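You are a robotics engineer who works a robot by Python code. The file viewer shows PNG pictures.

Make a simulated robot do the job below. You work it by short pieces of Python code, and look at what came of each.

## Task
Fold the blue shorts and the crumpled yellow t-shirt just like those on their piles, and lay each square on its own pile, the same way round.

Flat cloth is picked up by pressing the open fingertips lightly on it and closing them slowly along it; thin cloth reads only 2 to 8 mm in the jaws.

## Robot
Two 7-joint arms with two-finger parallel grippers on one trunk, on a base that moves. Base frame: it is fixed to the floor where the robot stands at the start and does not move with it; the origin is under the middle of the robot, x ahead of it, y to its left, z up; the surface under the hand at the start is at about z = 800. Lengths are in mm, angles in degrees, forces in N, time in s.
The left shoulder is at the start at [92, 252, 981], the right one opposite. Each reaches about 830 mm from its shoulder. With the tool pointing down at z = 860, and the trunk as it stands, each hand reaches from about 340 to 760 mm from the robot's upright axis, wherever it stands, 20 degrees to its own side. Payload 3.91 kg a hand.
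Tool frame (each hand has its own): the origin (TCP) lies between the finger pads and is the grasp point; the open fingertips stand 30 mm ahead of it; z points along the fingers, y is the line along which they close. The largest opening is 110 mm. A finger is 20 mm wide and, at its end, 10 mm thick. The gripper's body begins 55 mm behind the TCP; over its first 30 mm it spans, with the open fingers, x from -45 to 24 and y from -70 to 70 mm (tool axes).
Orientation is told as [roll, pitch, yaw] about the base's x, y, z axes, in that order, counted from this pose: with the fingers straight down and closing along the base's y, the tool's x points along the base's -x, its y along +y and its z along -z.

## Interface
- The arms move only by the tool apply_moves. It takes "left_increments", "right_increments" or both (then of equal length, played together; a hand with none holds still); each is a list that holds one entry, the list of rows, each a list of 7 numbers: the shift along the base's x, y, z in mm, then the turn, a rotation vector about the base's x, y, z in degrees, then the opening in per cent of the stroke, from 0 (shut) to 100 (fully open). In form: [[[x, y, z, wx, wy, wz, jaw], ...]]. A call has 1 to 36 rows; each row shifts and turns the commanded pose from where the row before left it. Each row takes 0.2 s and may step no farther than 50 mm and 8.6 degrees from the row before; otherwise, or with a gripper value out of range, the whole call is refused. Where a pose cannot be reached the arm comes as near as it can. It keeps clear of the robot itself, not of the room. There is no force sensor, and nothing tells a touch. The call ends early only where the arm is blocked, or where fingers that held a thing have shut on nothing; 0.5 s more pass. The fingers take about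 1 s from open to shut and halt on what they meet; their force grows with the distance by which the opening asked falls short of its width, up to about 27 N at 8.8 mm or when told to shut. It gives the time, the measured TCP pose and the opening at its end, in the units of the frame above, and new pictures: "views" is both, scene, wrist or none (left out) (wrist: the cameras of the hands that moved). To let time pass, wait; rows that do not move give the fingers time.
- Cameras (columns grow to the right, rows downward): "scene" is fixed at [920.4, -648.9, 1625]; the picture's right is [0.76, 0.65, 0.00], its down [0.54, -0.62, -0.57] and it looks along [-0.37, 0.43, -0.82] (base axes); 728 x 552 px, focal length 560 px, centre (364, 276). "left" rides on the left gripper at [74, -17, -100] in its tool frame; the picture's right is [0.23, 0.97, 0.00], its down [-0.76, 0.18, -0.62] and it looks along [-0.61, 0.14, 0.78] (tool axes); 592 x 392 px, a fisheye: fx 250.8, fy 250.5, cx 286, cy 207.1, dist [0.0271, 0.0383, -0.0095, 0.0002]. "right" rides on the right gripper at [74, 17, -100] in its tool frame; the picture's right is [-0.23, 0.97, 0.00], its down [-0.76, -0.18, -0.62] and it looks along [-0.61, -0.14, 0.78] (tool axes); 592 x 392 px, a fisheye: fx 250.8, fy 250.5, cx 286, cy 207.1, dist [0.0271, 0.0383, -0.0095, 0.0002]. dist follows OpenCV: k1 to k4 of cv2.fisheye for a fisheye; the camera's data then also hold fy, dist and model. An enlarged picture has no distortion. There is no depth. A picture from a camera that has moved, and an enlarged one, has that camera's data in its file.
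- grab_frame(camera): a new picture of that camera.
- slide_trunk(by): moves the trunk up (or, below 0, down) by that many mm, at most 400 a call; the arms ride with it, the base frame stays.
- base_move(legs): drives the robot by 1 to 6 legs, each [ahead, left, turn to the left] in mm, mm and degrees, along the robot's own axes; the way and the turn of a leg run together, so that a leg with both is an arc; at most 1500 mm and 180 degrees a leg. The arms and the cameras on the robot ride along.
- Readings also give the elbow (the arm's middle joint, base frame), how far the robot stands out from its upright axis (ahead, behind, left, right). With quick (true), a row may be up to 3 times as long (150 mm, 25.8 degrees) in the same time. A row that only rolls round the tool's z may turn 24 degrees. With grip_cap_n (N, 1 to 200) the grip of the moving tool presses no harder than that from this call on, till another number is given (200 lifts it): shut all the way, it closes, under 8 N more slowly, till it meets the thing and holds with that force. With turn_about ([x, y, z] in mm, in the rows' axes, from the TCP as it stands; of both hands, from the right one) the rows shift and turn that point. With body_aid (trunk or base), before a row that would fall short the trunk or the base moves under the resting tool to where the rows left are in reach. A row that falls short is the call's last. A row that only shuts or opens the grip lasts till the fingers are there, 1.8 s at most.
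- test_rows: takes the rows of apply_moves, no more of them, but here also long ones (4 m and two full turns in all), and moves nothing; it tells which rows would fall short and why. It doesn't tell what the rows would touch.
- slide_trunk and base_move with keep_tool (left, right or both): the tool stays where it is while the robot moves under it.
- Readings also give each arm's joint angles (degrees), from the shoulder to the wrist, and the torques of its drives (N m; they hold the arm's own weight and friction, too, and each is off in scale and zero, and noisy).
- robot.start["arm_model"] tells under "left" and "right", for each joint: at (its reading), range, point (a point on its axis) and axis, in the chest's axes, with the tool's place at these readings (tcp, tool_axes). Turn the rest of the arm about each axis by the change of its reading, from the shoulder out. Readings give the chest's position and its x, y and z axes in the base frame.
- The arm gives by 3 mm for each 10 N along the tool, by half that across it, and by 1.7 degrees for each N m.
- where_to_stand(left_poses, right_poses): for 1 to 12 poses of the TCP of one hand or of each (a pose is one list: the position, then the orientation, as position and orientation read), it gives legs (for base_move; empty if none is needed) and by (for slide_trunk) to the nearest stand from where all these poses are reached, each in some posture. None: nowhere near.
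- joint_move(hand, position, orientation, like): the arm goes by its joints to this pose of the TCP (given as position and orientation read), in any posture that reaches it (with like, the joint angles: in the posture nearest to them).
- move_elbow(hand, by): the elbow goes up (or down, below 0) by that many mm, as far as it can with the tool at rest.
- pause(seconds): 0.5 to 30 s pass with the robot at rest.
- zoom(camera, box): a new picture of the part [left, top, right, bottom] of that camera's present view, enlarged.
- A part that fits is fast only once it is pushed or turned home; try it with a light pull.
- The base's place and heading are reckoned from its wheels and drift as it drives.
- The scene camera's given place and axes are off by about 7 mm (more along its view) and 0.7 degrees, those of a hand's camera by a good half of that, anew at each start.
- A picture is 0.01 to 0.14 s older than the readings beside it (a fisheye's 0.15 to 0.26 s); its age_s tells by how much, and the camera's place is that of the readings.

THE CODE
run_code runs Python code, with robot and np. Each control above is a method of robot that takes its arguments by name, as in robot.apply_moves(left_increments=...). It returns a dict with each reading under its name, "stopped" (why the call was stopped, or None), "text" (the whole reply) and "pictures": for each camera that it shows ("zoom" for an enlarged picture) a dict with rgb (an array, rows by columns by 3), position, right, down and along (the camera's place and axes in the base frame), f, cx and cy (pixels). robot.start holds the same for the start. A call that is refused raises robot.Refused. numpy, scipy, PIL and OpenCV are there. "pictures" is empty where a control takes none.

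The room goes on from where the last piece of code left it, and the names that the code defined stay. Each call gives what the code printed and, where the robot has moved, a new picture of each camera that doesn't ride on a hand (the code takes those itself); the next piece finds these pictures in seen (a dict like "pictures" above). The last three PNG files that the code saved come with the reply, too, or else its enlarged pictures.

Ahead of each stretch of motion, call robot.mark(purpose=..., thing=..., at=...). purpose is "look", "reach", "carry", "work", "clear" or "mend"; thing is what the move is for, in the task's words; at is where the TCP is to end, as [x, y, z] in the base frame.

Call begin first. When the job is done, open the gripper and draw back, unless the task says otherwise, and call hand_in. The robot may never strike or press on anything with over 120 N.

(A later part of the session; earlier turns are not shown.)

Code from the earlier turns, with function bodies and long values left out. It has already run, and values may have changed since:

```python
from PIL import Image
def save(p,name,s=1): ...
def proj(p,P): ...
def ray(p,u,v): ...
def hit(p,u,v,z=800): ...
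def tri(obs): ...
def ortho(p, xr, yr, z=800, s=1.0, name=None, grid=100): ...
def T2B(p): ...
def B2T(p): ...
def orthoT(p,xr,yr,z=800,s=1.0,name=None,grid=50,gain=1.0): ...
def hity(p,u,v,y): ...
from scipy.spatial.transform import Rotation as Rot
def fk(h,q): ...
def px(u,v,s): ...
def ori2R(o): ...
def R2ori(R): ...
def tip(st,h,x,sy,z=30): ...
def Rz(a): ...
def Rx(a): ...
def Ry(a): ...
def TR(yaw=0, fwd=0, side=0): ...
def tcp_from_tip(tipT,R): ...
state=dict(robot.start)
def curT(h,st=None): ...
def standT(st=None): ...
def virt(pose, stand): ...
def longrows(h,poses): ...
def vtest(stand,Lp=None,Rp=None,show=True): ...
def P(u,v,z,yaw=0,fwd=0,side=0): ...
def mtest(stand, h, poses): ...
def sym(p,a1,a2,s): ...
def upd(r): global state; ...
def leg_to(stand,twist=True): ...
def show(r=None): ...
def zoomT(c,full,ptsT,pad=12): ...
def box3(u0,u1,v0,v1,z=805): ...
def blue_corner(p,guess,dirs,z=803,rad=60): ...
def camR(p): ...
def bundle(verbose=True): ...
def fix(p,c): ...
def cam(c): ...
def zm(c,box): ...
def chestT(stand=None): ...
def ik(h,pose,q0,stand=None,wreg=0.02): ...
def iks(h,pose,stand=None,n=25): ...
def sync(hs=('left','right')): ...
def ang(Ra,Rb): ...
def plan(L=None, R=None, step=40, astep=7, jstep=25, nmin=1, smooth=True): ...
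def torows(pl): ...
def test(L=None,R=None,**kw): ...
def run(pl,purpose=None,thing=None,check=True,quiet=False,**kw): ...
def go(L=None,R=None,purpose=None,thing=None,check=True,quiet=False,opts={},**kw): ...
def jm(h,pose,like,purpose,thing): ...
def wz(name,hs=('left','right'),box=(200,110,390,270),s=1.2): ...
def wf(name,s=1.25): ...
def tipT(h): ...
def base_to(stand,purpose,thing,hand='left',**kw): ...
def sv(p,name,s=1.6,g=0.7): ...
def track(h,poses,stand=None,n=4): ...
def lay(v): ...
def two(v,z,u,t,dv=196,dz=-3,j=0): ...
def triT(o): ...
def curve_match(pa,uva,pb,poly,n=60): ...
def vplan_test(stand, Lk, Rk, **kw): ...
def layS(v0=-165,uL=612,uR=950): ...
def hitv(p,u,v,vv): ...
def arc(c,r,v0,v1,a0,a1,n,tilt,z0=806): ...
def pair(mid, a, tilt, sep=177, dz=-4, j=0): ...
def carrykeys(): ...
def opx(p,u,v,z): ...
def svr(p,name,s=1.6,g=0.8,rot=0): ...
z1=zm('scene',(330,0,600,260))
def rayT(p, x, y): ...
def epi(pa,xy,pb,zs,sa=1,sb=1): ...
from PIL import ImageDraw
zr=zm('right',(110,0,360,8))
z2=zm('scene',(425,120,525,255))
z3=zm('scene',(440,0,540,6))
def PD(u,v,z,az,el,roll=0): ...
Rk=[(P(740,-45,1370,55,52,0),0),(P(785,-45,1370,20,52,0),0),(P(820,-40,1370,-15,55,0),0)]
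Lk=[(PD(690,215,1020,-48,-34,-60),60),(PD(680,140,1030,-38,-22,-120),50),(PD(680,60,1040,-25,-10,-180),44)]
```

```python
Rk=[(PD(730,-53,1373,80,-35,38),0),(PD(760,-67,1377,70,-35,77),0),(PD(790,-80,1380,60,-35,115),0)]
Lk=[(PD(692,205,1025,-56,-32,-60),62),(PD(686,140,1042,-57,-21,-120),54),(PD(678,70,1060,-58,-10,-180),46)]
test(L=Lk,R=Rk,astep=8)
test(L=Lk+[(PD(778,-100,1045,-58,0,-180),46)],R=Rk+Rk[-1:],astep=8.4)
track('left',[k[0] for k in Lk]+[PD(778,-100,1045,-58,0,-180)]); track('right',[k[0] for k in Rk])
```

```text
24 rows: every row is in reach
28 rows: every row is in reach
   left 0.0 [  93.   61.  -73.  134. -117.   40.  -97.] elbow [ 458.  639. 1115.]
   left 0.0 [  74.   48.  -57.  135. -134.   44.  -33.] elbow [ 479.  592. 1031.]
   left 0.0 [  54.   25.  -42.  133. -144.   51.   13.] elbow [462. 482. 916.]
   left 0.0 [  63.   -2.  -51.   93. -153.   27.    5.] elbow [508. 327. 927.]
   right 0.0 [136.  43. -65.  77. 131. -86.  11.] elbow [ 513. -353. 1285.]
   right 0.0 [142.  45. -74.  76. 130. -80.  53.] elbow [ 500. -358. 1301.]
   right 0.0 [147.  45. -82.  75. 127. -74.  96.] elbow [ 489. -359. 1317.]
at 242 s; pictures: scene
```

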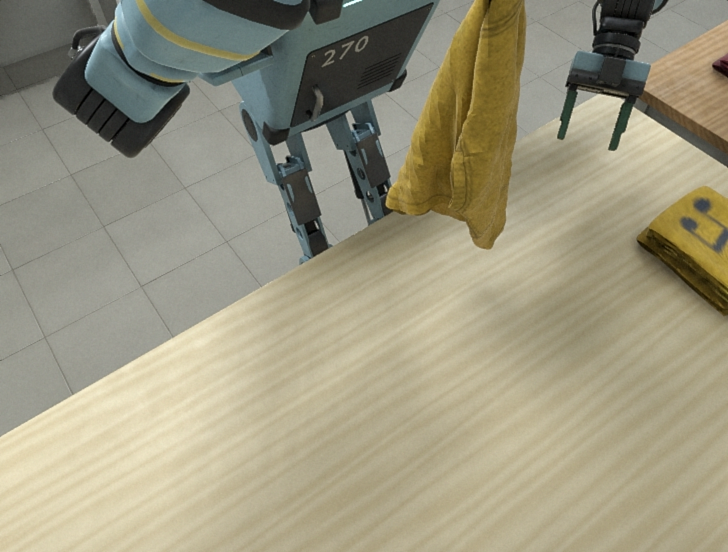

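```python
Rk=[(PD(727,-53,1383,80,-34,38),0),(PD(753,-67,1397,70,-32,77),0),(PD(780,-80,1410,60,-30,115),0)]
Lk=[(PD(695,215,1040,-57,-33,-60),62),(PD(690,160,1068,-59,-24,-120),54),(PD(682,100,1095,-62,-15,-180),46)]
go(L=Lk,R=Rk,astep=8,purpose='reach',thing='yellow t-shirt (lower shoulder)')
print(state['left_elbow'] if 'left_elbow' in state else [k for k in state])
wf('w1.png')
z1=zm('scene',(330,0,600,300)); sv(z1,'z1.png',1.6,0.9)
```

```text
247.4 left tip [ 681.3  100.5 1094.7] err [-0.7  0.5 -0.3] 0.1 w 45.2 q [74.7, 39.6, -50.6, 133.4, -129.1, 46.3, 22.5] tq [12.64, 2.5, 7.45, 2.54]
247.4 right tip [ 780.4  -80.7 1408.9] err [ 0.3 -0.7 -1.1] 0.1 w 4.1 q [148.1, 46.2, -79.7, 75.1, 128.3, -72.3, 96.8] tq [9.87, -5.09, 6.75, -2.05]
[614.0, 432.0, 1014.9]
at 250 s; pictures: scene, w1.png, z1.png
```

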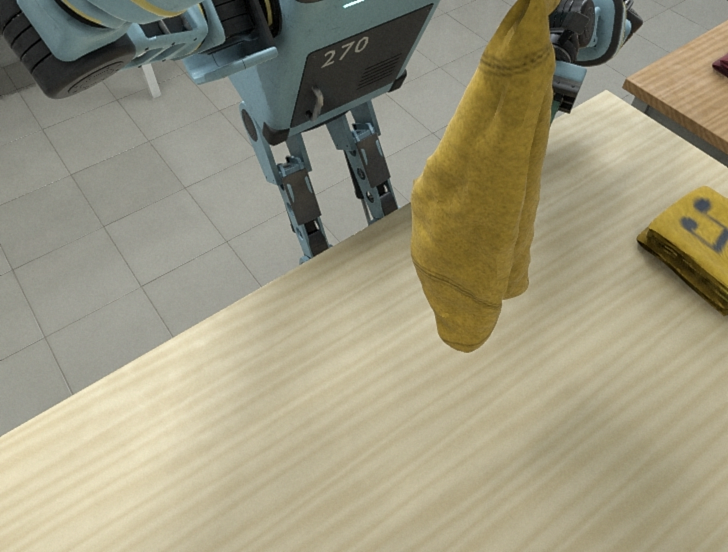

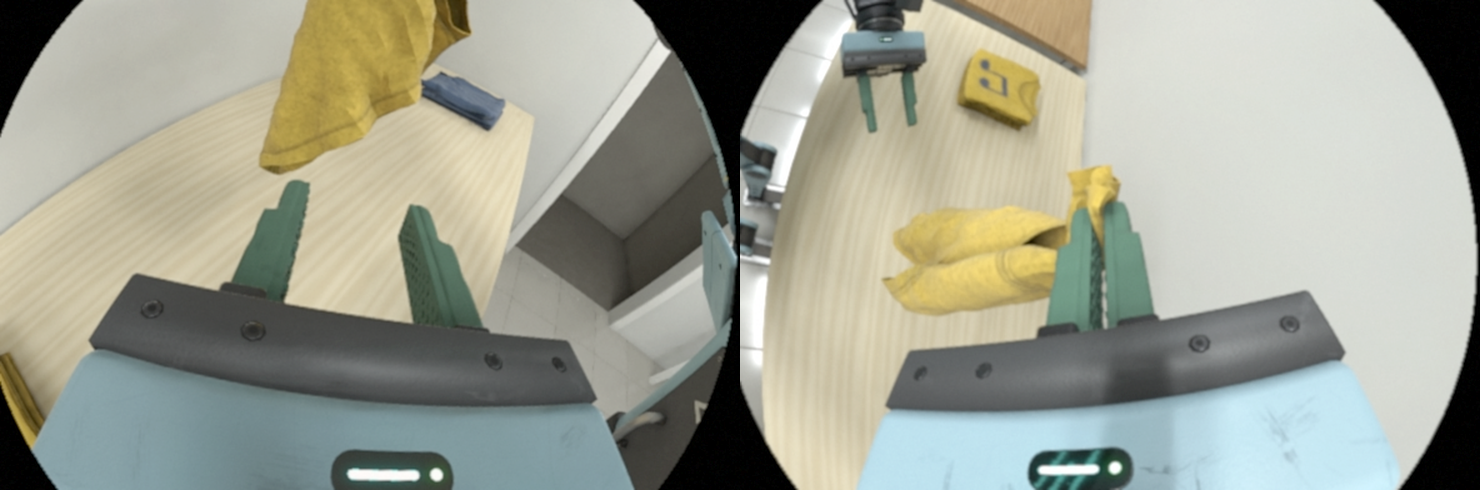

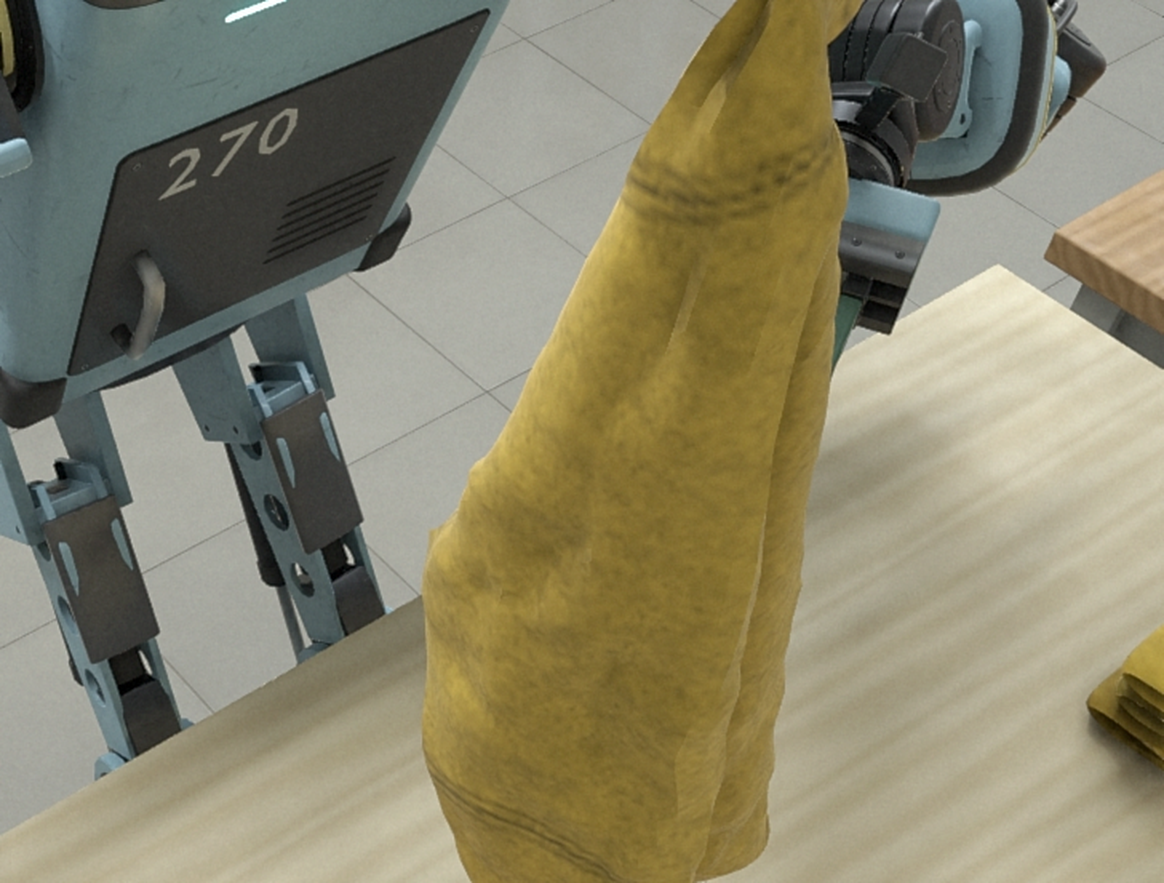

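```python
z1=zm('scene',(385,190,555,365)); sv(z1,'z1.png',1.6,1.0)
zl=zm('left',(195,0,405,130)); sv(zl,'zl.png',1.8,1.0)
zr=zm('right',(105,130,285,290)); sv(zr,'zr.png',1.8,1.1)
```

```text
at 250 s; pictures: z1.png, zl.png, zr.png
```

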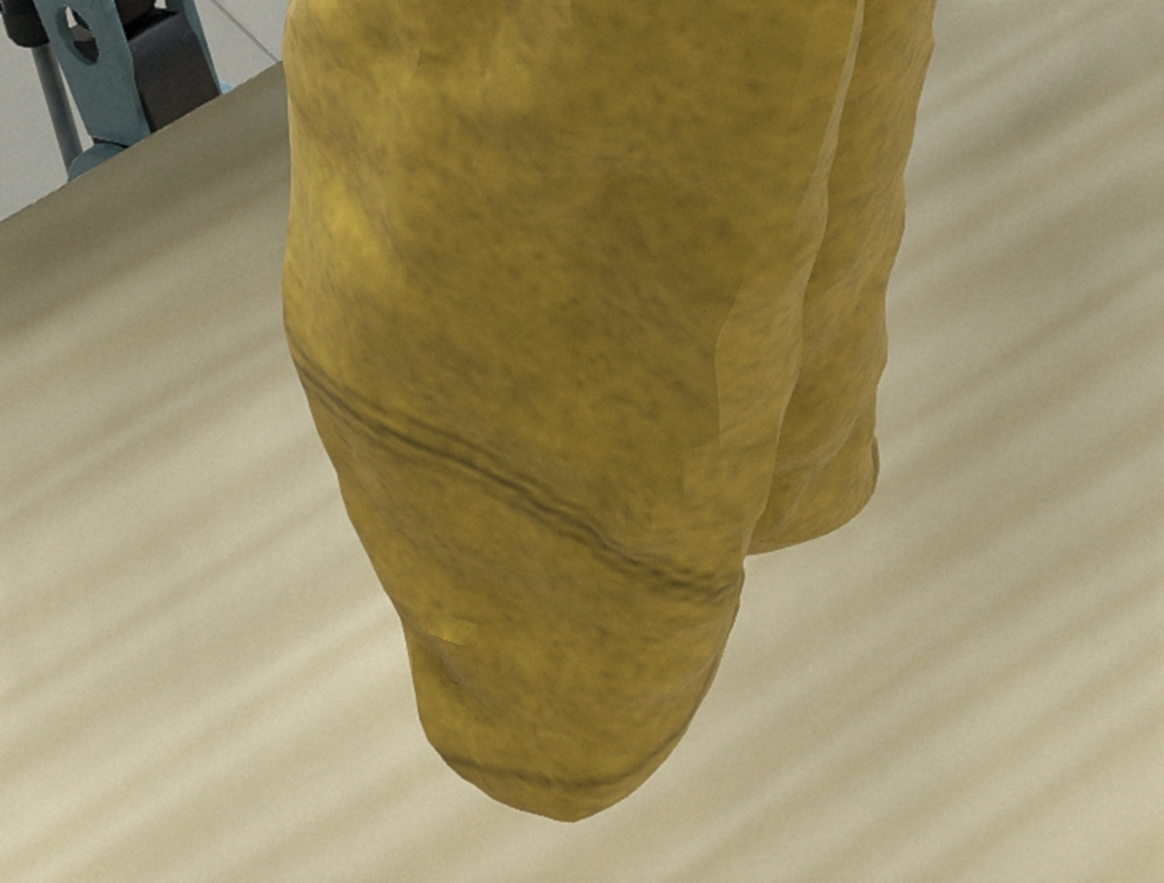

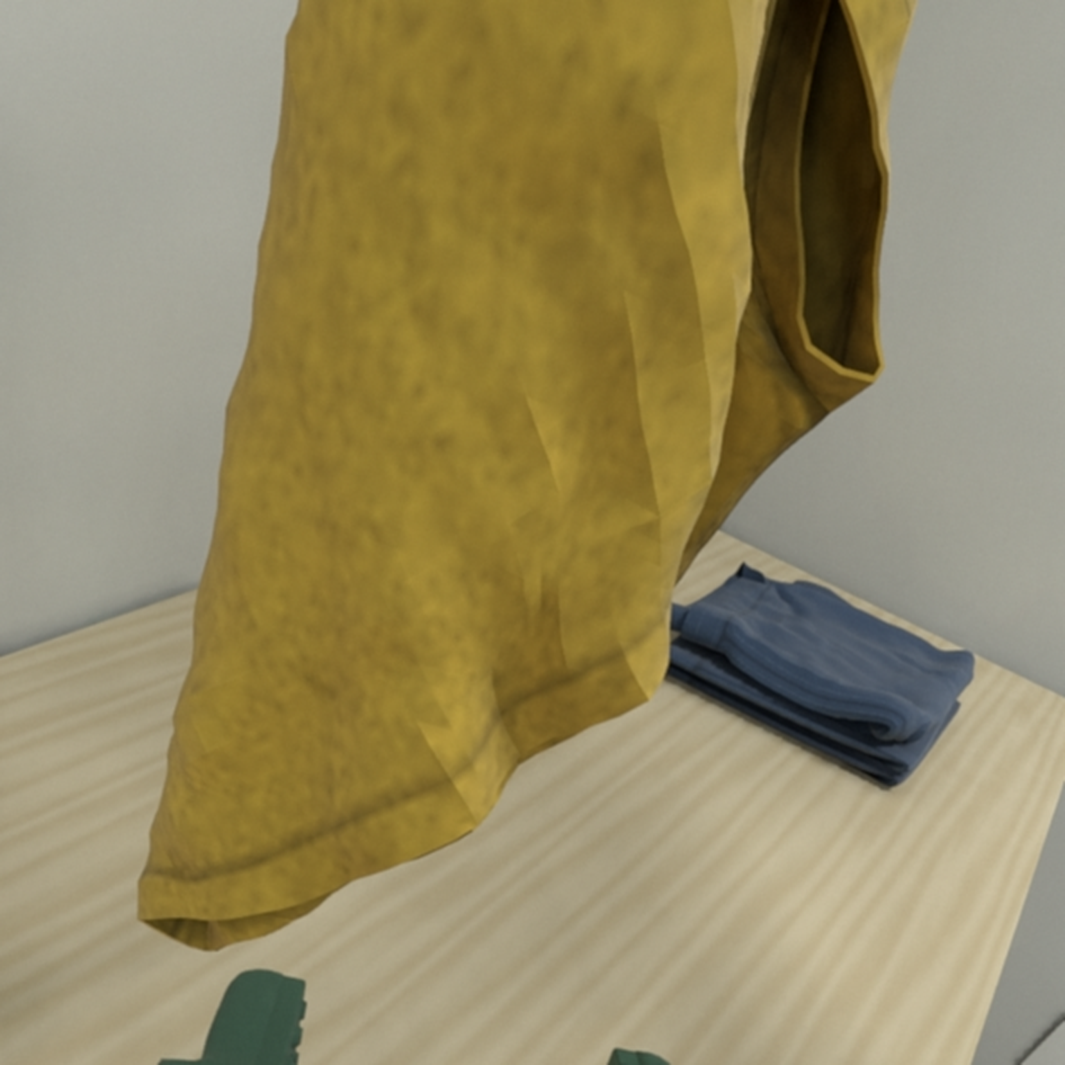

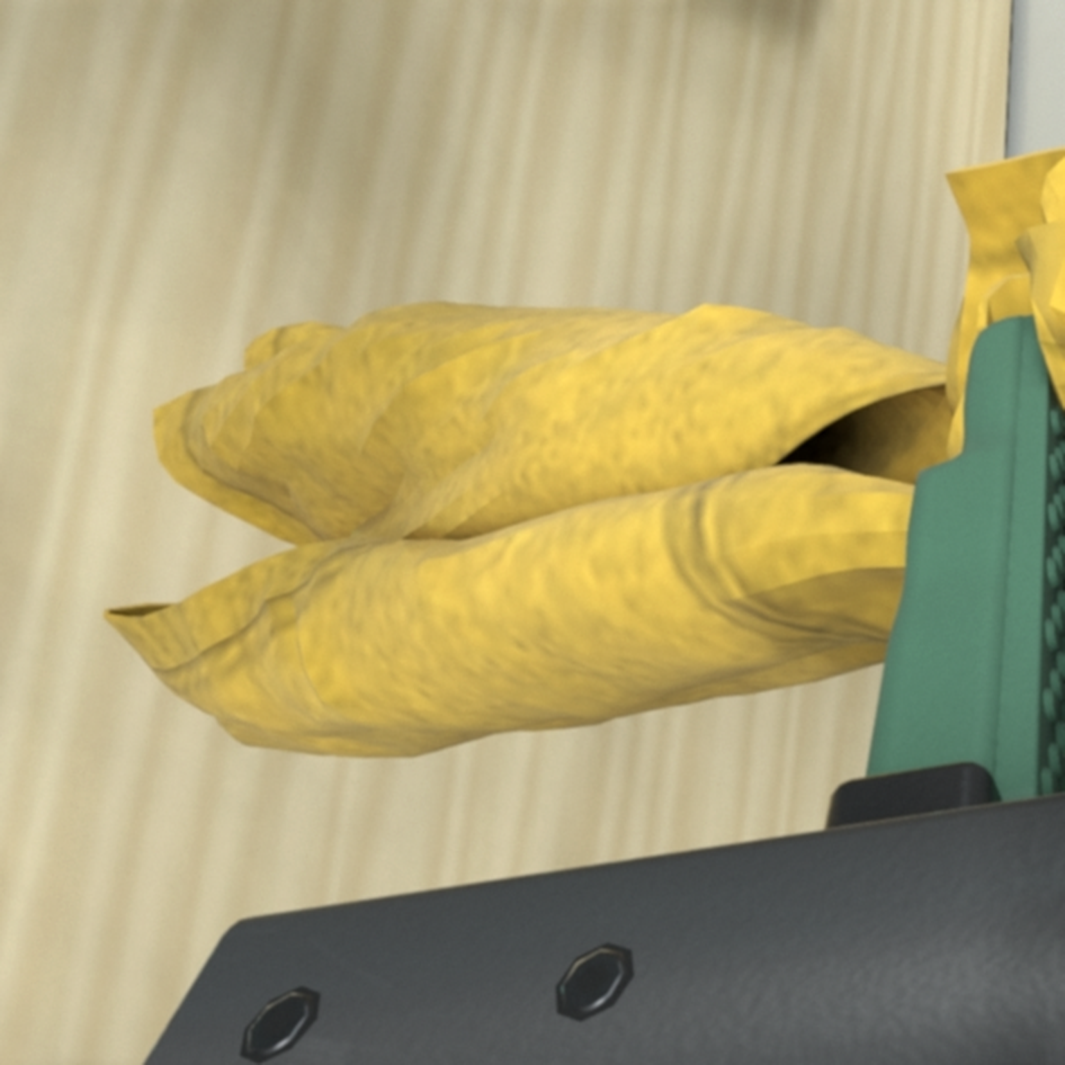

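```python
s=1.8
print('collar tip',triT([(zl,*px(878,378,s)),(zr,*px(106,613,s))]))
print('collar base',triT([(zl,*px(828,412,s)),(zr,*px(160,670,s))]))
print('hem a',triT([(zl,*px(648,702,s)),(zr,*px(154,410,s))]))
print('hem b',triT([(zl,*px(473,830,s)),(zr,*px(246,350,s))]))
def epidraw(pa,pts,sa,pb,sb,src,dst,ts):
    im=Image.open(src).convert('RGB'); dr=ImageDraw.Draw(im)
    for xy,col in zip(pts,['red','blue','green','magenta','cyan','white','black']):
        E_=epi(pa,xy,pb,ts,sa,sb); q=[tuple(o_[2]) for o_ in E_]; dr.line(q,fill=col,width=1)
        for o_,pt in zip(E_,q): dr.text(pt,str(o_[0]),fill=col)
    im.save(dst)
pts=[(878,378),(828,412),(775,458),(725,520),(680,580)]
epidraw(zl,pts,1.8,z1,1.6,'z1.png','e1.png',range(280,440,10))
epidraw(zl,pts,1.8,zr,1.8,'zr.png','e2.png',range(260,420,10))
for xy in pts:
    o,d=rayT(zl,*px(*xy,1.8)); print(xy,[(t,(o+d*t).round(0).tolist()) for t in (300,330,360,390)])
```

```text
collar tip (array([ 704.8, -107.7, 1156. ]), array([0.4, 0.4]))
collar base (array([ 716.7, -120.2, 1145.1]), array([0.9, 0.9]))
hem a (array([ 712.1,  -45.9, 1094.2]), array([1., 1.]))
hem b (array([ 735.5,  -14.7, 1059.2]), array([1.2, 1.2]))
(878, 378) [(300, [702.0, -92.0, 1158.0]), (330, [708.0, -121.0, 1154.0]), (360, [713.0, -150.0, 1151.0]), (390, [719.0, -179.0, 1147.0])]
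(828, 412) [(300, [709.0, -89.0, 1150.0]), (330, [715.0, -118.0, 1145.0]), (360, [721.0, -147.0, 1141.0]), (390, [728.0, -176.0, 1136.0])]
(775, 458) [(300, [716.0, -86.0, 1139.0]), (330, [723.0, -114.0, 1134.0]), (360, [730.0, -143.0, 1128.0]), (390, [736.0, -172.0, 1122.0])]
(725, 520) [(300, [721.0, -81.0, 1125.0]), (330, [728.0, -110.0, 1118.0]), (360, [735.0, -138.0, 1111.0]), (390, [743.0, -166.0, 1104.0])]
(680, 580) [(300, [725.0, -77.0, 1111.0]), (330, [733.0, -104.0, 1103.0]), (360, [740.0, -132.0, 1094.0]), (390, [748.0, -160.0, 1086.0])]
at 250 s; pictures: e1.png, e2.png
```

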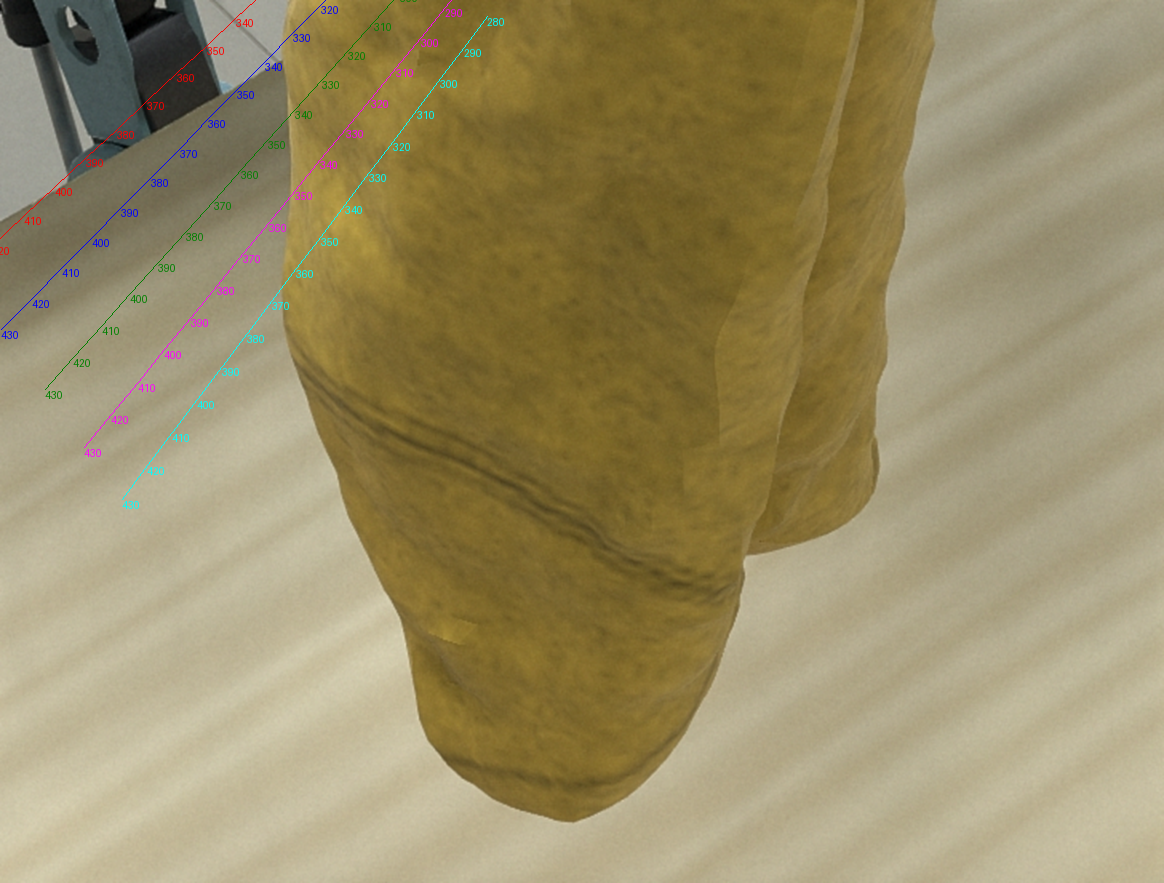

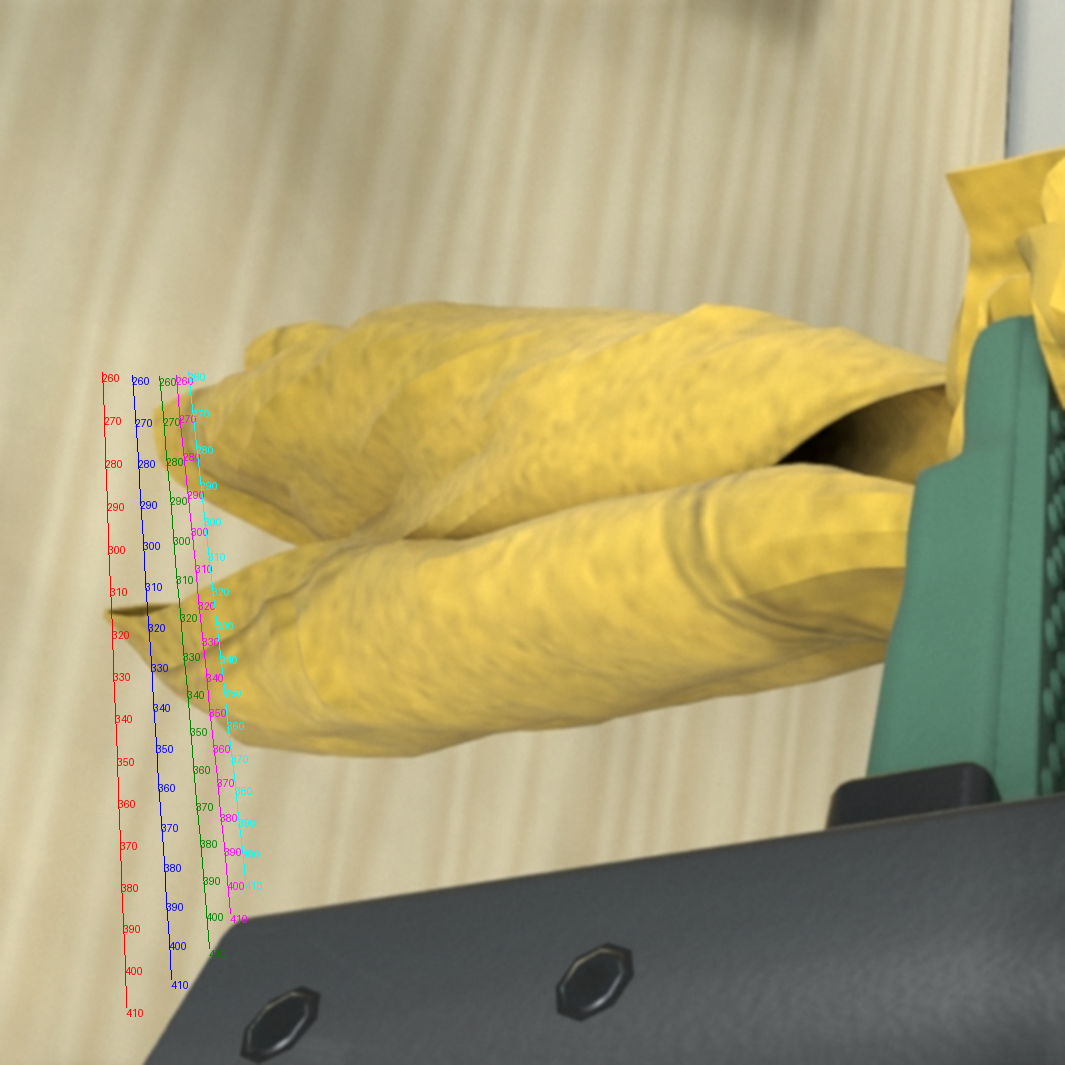

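```python
Rk=[(PD(802,-60,1410,52,-30,168),0)]
Lk=[(PD(664,14,1098,-50,-8,-180),44)]
test(L=Lk+[(PD(755,-96,1090,-50,0,-180),44)],R=Rk+Rk)
go(L=Lk,R=Rk,astep=7,purpose='reach',thing='yellow t-shirt (lower shoulder)')
print(B2T(np.array(state['left_elbow'])))
z1=zm('scene',(385,170,600,385)); sv(z1,'z1.png',1.6,1.0)
zl=zm('left',(185,0,405,190)); sv(zl,'zl.png',1.8,1.0)
fr=cam('right'); zr=zoomT('right',fr,box3(680,880,-160,40,1100)); sv(zr,'zr.png',1.8,1.1)
```

```text
13 rows: left hand would fall short: row 9, 10, 11, 12, 13 (row 9: joint 5 at its end (1 is at the shoulder); short by 7.0 mm and 1.0 degrees; another posture of the arm reaches the last pose; with body_aid the robot looks for a place from which the rows are in reach)
Traceback (most recent call last):
  File "code107", line 4, in <module>
    go(L=Lk,R=Rk,astep=7,purpose='reach',thing='yellow t-shirt (lower shoulder)')
    ~~^^^^^^^^^^^^^^^^^^^^^^^^^^^^^^^^^^^^^^^^^^^^^^^^^^^^^^^^^^^^^^^^^^^^^^^^^^^
  File "code16", line 47, in go
    return run(plan(L,R,**kw),purpose,thing,check,quiet,**opts)
  File "code16", line 38, in run
    if 'every row is in reach' not in t: raise RuntimeError('NOT MOVED: '+t)
                                         ^^^^^^^^^^^^^^^^^^^^^^^^^^^^^^^^^^^
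RuntimeError: NOT MOVED: left hand would fall short: row 10 (row 10: joint 5 at its end (1 is at the shoulder); short by 5.0 mm and 1.0 degrees; another posture of the arm reaches the last pose; with body_aid the robot looks for a place from which the rows are in reach)
at 250 s; pictures: scene
```

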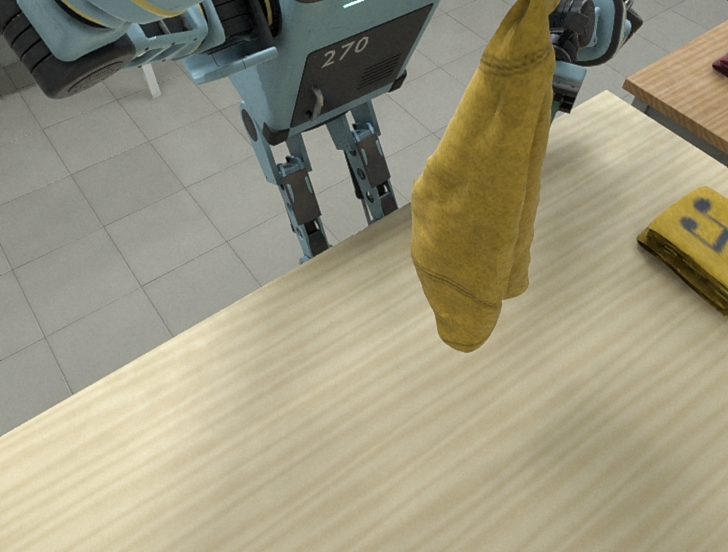

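```python
Rk=[(PD(825,10,1410,52,-30,168),0)]
for az,el in [(-50,-8),(-50,-3),(-42,-8),(-58,-3)]:
    g=np.array([763,-6,1092.]); dv=Rz(az)@np.array([np.cos(np.radians(el)),0,np.sin(np.radians(el))])
    Lk=[(PD(*(g-dv*110),az,el,-180),44)]
    print(az,el); test(L=Lk+[(PD(*(g+dv*28),az,el,-180),44)],R=Rk+Rk)
```

```text
-50 -8
13 rows: every row is in reach
-50 -3
13 rows: every row is in reach
-42 -8
13 rows: left hand would fall short: row 9, 10, 11, 12 (row 9: joint 5 at its end (1 is at the shoulder); short by 5.0 mm and 2.0 degrees; another posture of the arm reaches the last pose; with body_aid the robot looks for a place from which the rows are in reach)
-58 -3
13 rows: every row is in reach
at 250 s; pictures: scene
```

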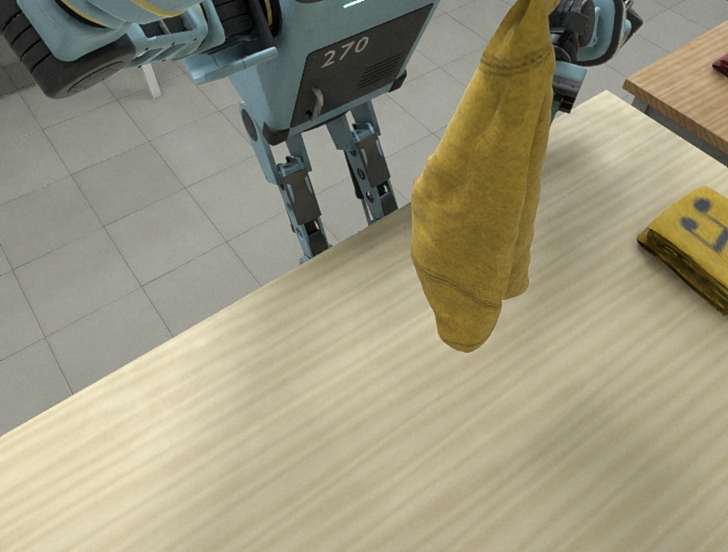

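```python
show()
Rk=[(PD(825,10,1410,52,-30,168),0)]
Lk=[(PD(686,88,1099,-52,-5,-180),44)]
pl=plan(L=Lk,R=Rk,astep=6)
run(pl,'reach','yellow t-shirt (lower shoulder)')
print(B2T(np.array(state['left_elbow'])))
z1=zm('scene',(440,150,660,370)); sv(z1,'z1.png',1.6,1.0)
zl=zm('left',(185,0,405,190)); sv(zl,'zl.png',1.8,1.0)
fr=cam('right'); zr=zoomT('right',fr,box3(710,900,-90,110,1100)); sv(zr,'zr.png',1.8,1.1)
```

```text
t 247.4 stopped None stand [2.292e+02 1.063e+02 1.000e-01] chest [279.8, 49.7, 1177.6]
left tip [ 681.3  100.5 1094.7] ori [  0.5  75.  118.5] w 45.2 q [74.7, 39.6, -50.6, 133.4, -129.1, 46.3, 22.5]
right tip [ 780.4  -80.7 1408.9] ori [ 57.6  21.5 -43.1] w 4.1 q [148.1, 46.2, -79.7, 75.1, 128.3, -72.3, 96.8]
252.7 left tip [ 685.2   87.2 1098.4] err [-0.7 -0.8 -0.6] 0.2 w 45.2 q [62.0, 30.9, -47.6, 136.9, -156.7, 48.3, 32.1] tq [11.97, 1.7, 6.66, 3.6]
252.7 right tip [ 825.7   10.  1409.3] err [ 0.6  0.  -0.8] 0.2 w 3.7 q [155.0, 34.1, -94.6, 72.4, 127.4, -58.0, 159.6] tq [10.76, -2.31, 6.65, -3.57]
[483.7307227  512.43828694 951.1       ]
at 255 s; pictures: scene, z1.png, zl.png, zr.png
```

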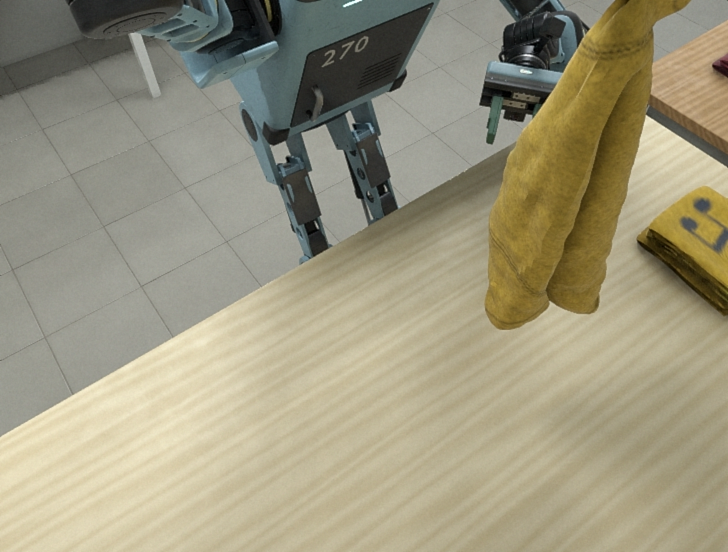

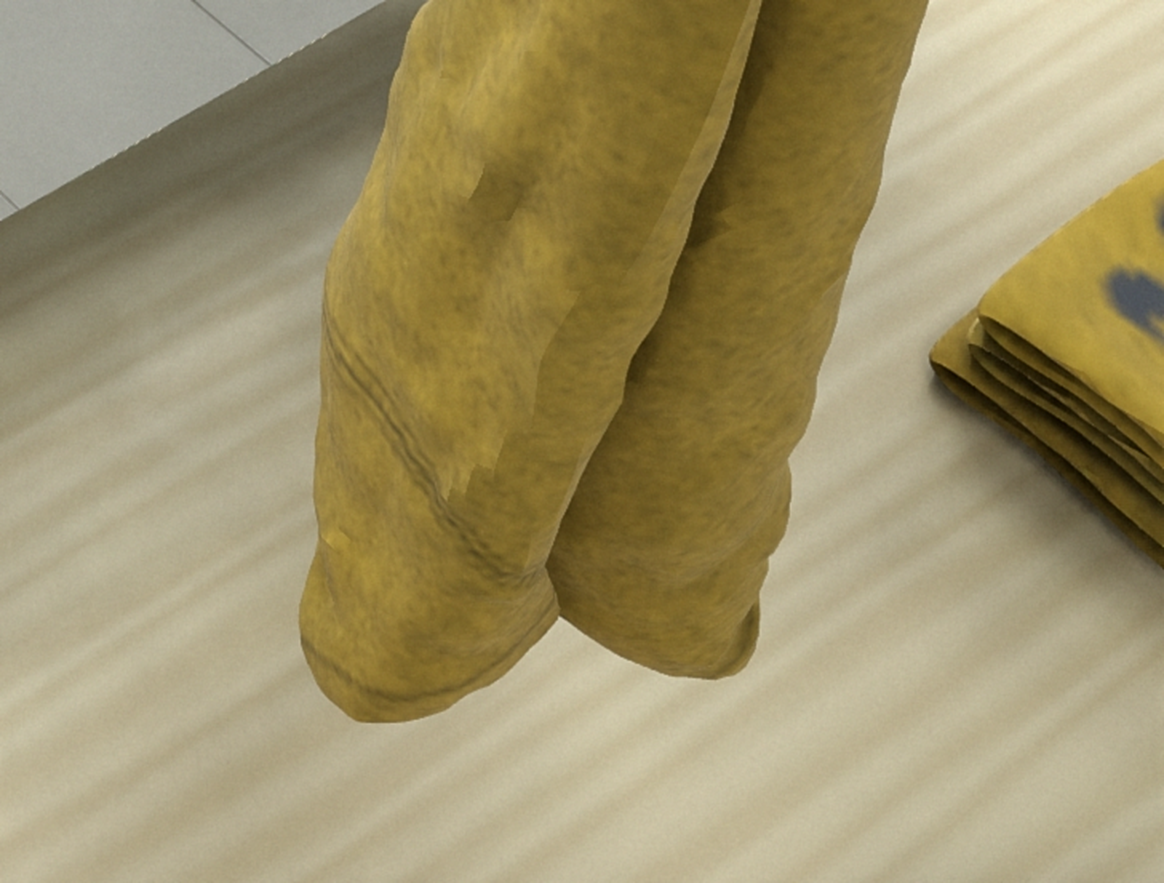

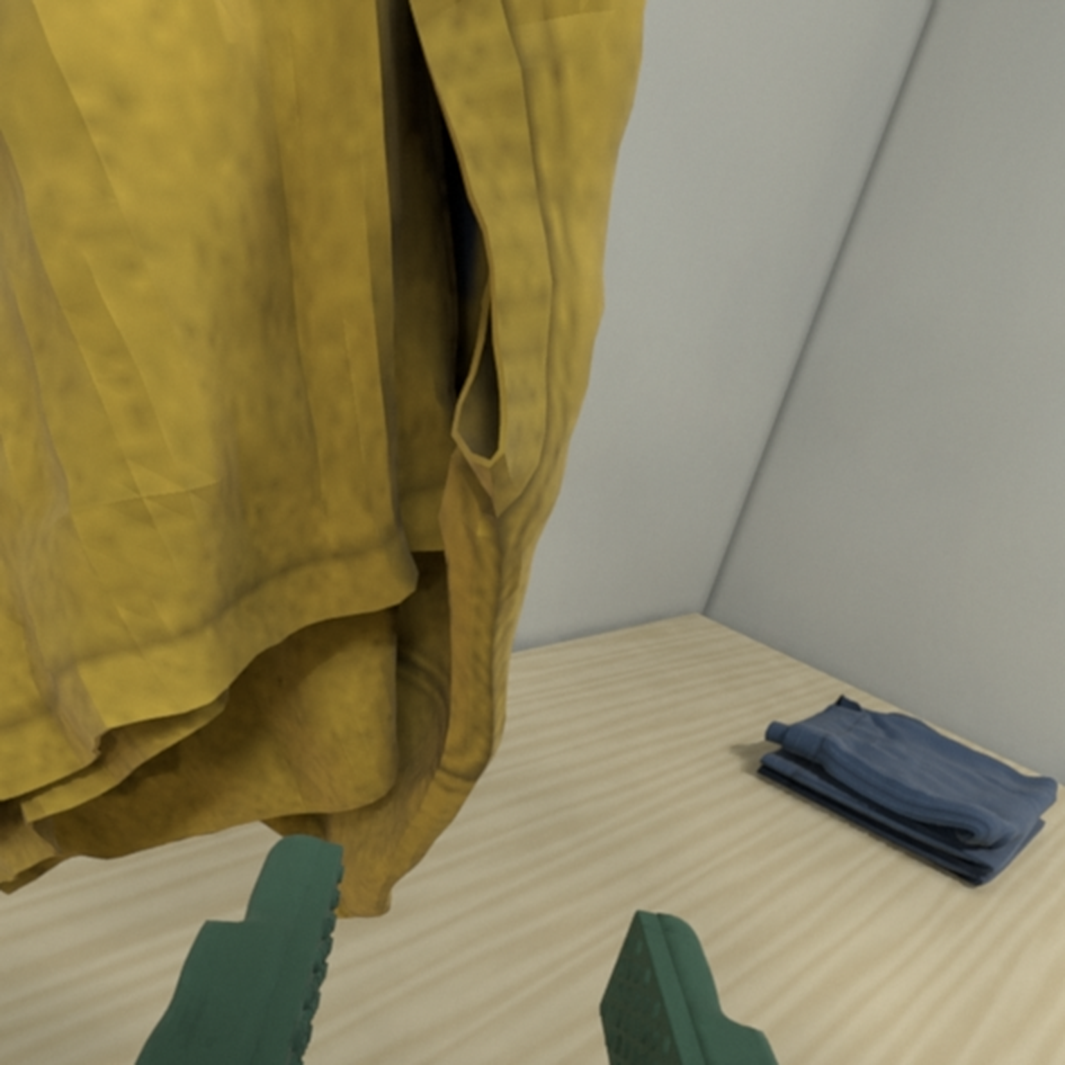

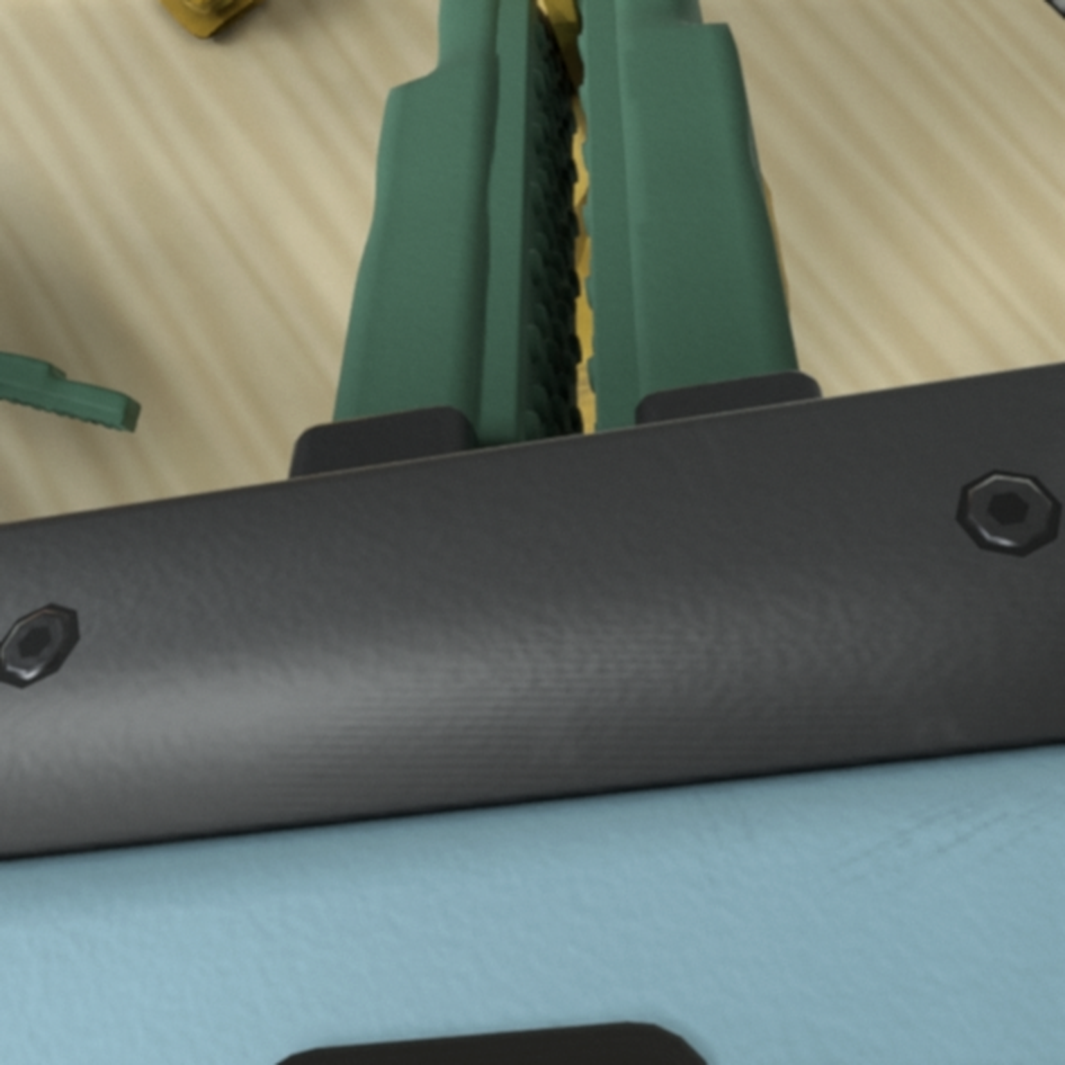

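```python
print('shoulder pt',triT([(zl,*px(487,764,1.8)),(z1,*px(326,318,1.6))]))
def atz(p,xy,s,z):
    o,d=rayT(p,*px(*xy,s)); return (o+d*(z-o[2])/d[2]).round(1)
for xy,z in [((490,463),1156),((500,515),1145),((498,600),1120),((497,680),1095),((487,764),1070),((415,592),1094),((395,790),1040)]:
    o,d=rayT(zl,*px(*xy,1.8)); print(xy,atz(zl,xy,1.8,z),[(t,(o+d*t).round(0).tolist()) for t in (200,230,260,290)])
epidraw(zl,[(490,463),(500,515),(498,600),(497,680),(487,764)],1.8,z1,1.6,'z1.png','e1.png',range(190,320,10))
print(o)
```

```text
shoulder pt (array([ 763.6,  -24.7, 1066.1]), array([2.1, 2.1]))
(490, 463) [ 714.5   73.6 1156. ] [(200, [743.0, 35.0, 1148.0]), (230, [761.0, 11.0, 1144.0]), (260, [778.0, -13.0, 1139.0]), (290, [796.0, -37.0, 1134.0])]
(500, 515) [ 727.6   50.  1145. ] [(200, [739.0, 34.0, 1141.0]), (230, [756.0, 10.0, 1135.0]), (260, [773.0, -14.0, 1129.0]), (290, [790.0, -38.0, 1124.0])]
(498, 600) [ 750.7   11.3 1120. ] [(200, [735.0, 34.0, 1128.0]), (230, [751.0, 11.0, 1120.0]), (260, [768.0, -13.0, 1112.0]), (290, [784.0, -37.0, 1104.0])]
(497, 680) [ 760.2  -10.4 1095. ] [(200, [730.0, 36.0, 1114.0]), (230, [745.0, 12.0, 1104.0]), (260, [761.0, -11.0, 1095.0]), (290, [776.0, -35.0, 1085.0])]
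(487, 764) [ 760.6  -16.2 1070. ] [(200, [725.0, 40.0, 1099.0]), (230, [739.0, 17.0, 1087.0]), (260, [754.0, -6.0, 1075.0]), (290, [769.0, -30.0, 1063.0])]
(415, 592) [ 817.1  -41.  1094. ] [(200, [747.0, 45.0, 1125.0]), (230, [766.0, 22.0, 1117.0]), (260, [784.0, -0.0, 1109.0]), (290, [802.0, -22.0, 1101.0])]
(395, 790) [ 799.5  -26.3 1040. ] [(200, [737.0, 53.0, 1091.0]), (230, [753.0, 32.0, 1077.0]), (260, [770.0, 11.0, 1064.0]), (290, [787.0, -10.0, 1050.0])]
[ 625.62843087  193.77270284 1179.64834785]
at 255 s; pictures: e1.png
```

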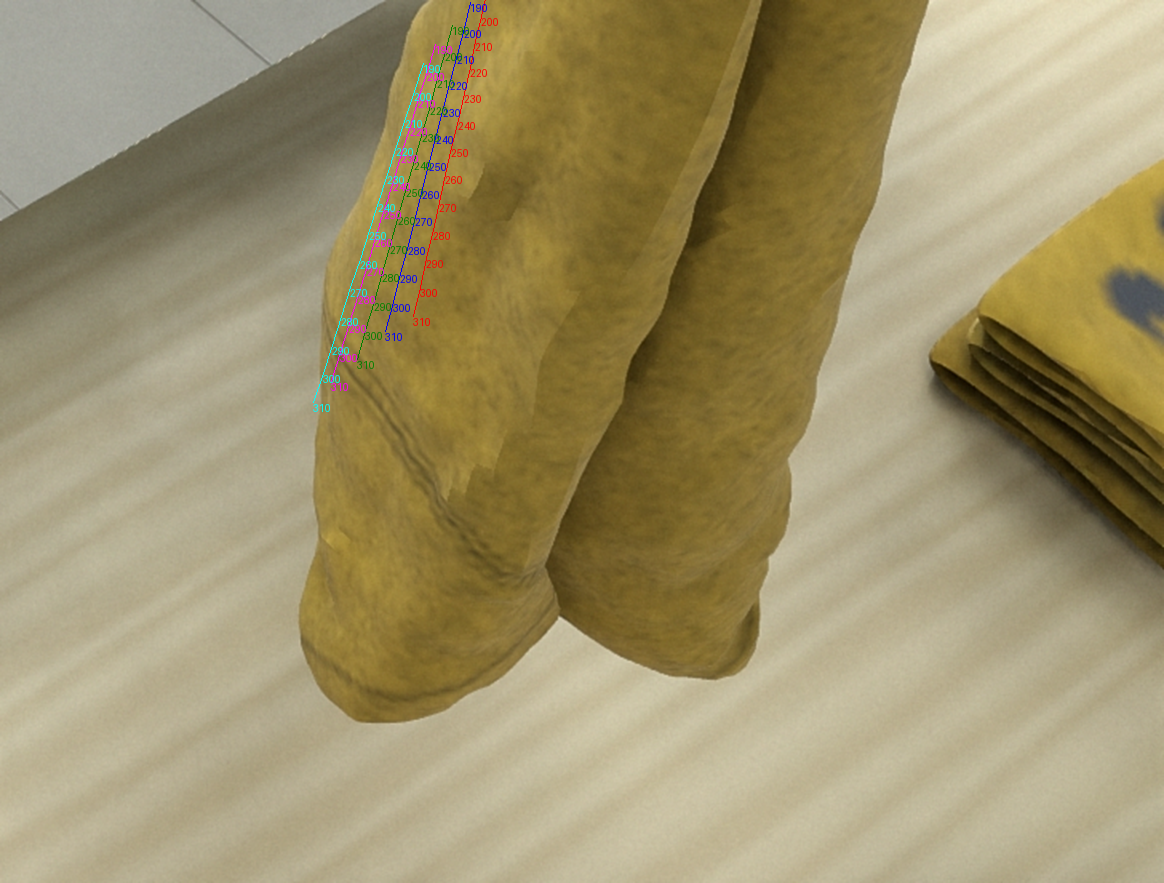

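```python
go(L=[(PD(780,-29,1087,-52,-2,-180),37)],purpose='reach',thing='yellow t-shirt (lower shoulder)',step=28)
zl=zm('left',(185,40,405,260)); sv(zl,'zl.png',1.6,1.0)
z1=zm('scene',(440,120,660,340)); sv(z1,'z1.png',1.4,1.0)
print(state['right_gripper_width'])
```

```text
257.1 left tip [ 779.6  -29.9 1086.5] err [-0.3 -0.8 -0.3] 0.4 w 36.4 q [67.8, 8.8, -51.5, 106.9, -160.5, 38.5, 22.9] tq [14.84, -3.68, 6.69, 5.68]
3.7
at 258 s; pictures: scene, zl.png, z1.png
```

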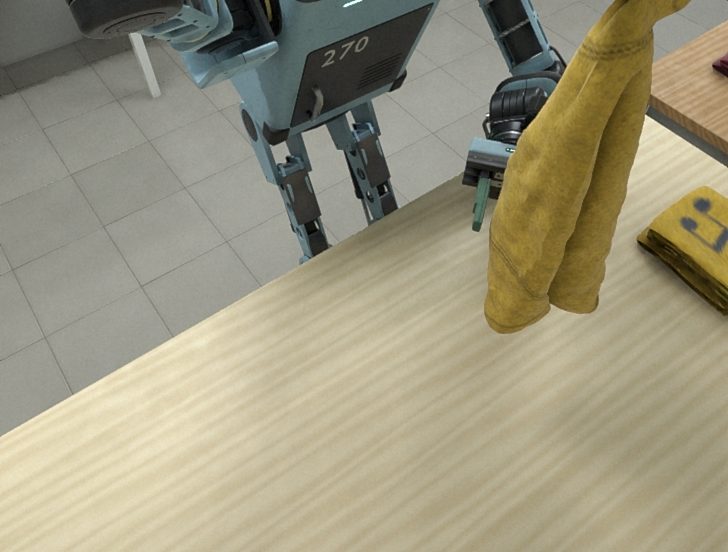

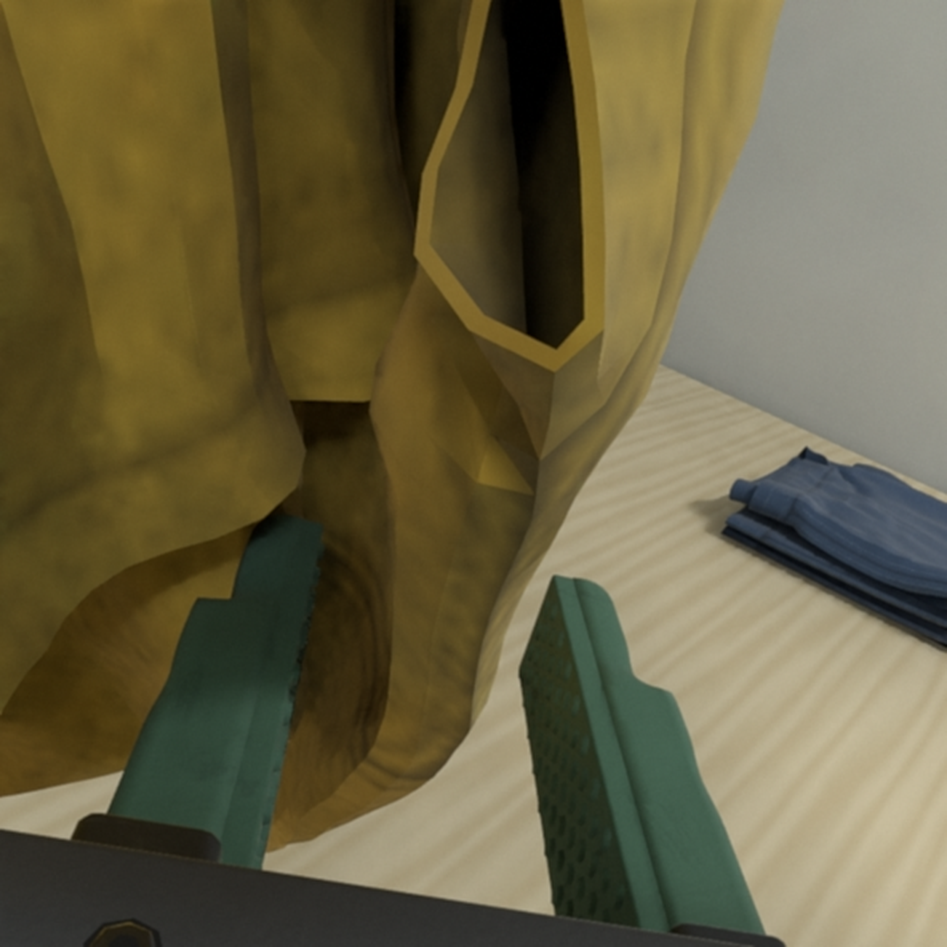

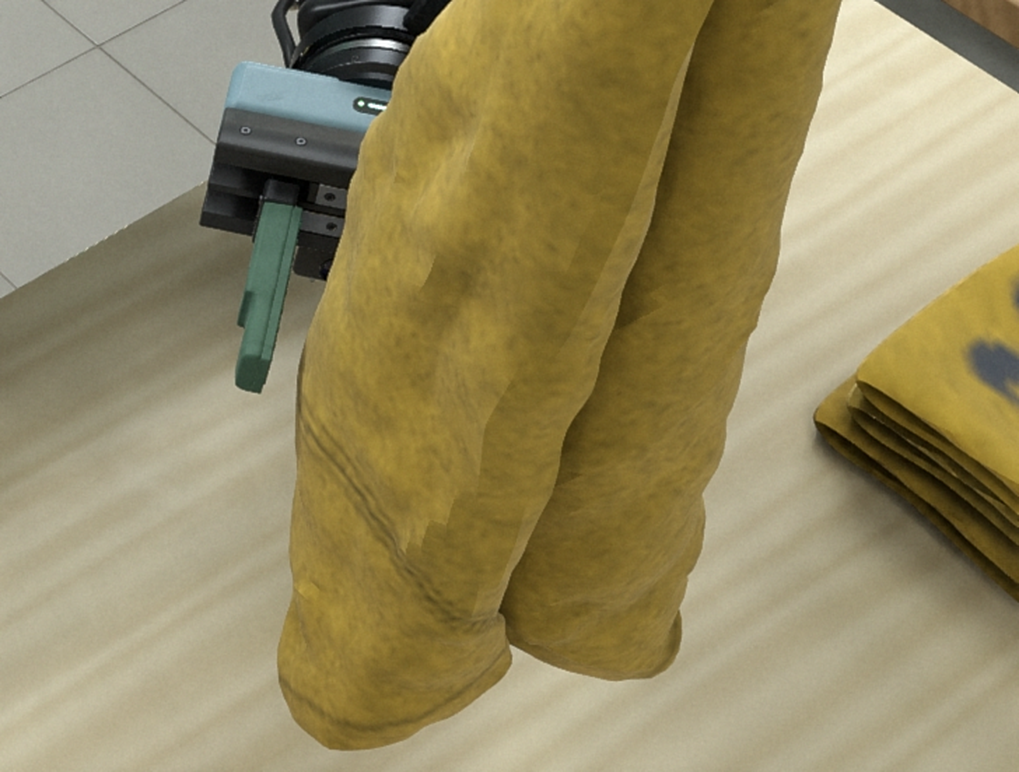

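```python
def rr(o1,d1,o2,d2):
    A=np.stack([d1,-d2],1); t=np.linalg.lstsq(A,o2-o1,rcond=None)[0]; p1=o1+d1*t[0]; p2=o2+d2*t[1]; return ((p1+p2)/2).round(1),round(np.linalg.norm(p1-p2),1)
o1=np.array([625.63,193.77,1179.65])
for X1,xy in [((769,-30,1063),(452,752)),((796,-37,1134),(556,360)),((790,-38,1124),(543,462))]:
    d1=np.array(X1)-o1; d1/=np.linalg.norm(d1); X,e_=rr(o1,d1,*rayT(zl,*px(*xy,1.6)))
    p_,R_=curT('left'); print(X,e_,'tool',(R_.T@(X-p_)).round(1))
```

```text
[ 767.3  -27.4 1064.4] 0.1 tool [-22.5   8.2  21.4]
[ 736.5   42.8 1150.6] 1.7 tool [ 60.7 -10.5 -56.4]
[ 742.4   28.3 1140.4] 1.3 tool [ 51.1  -6.2 -40.9]
at 258 s; pictures: none, as the robot has not moved
```

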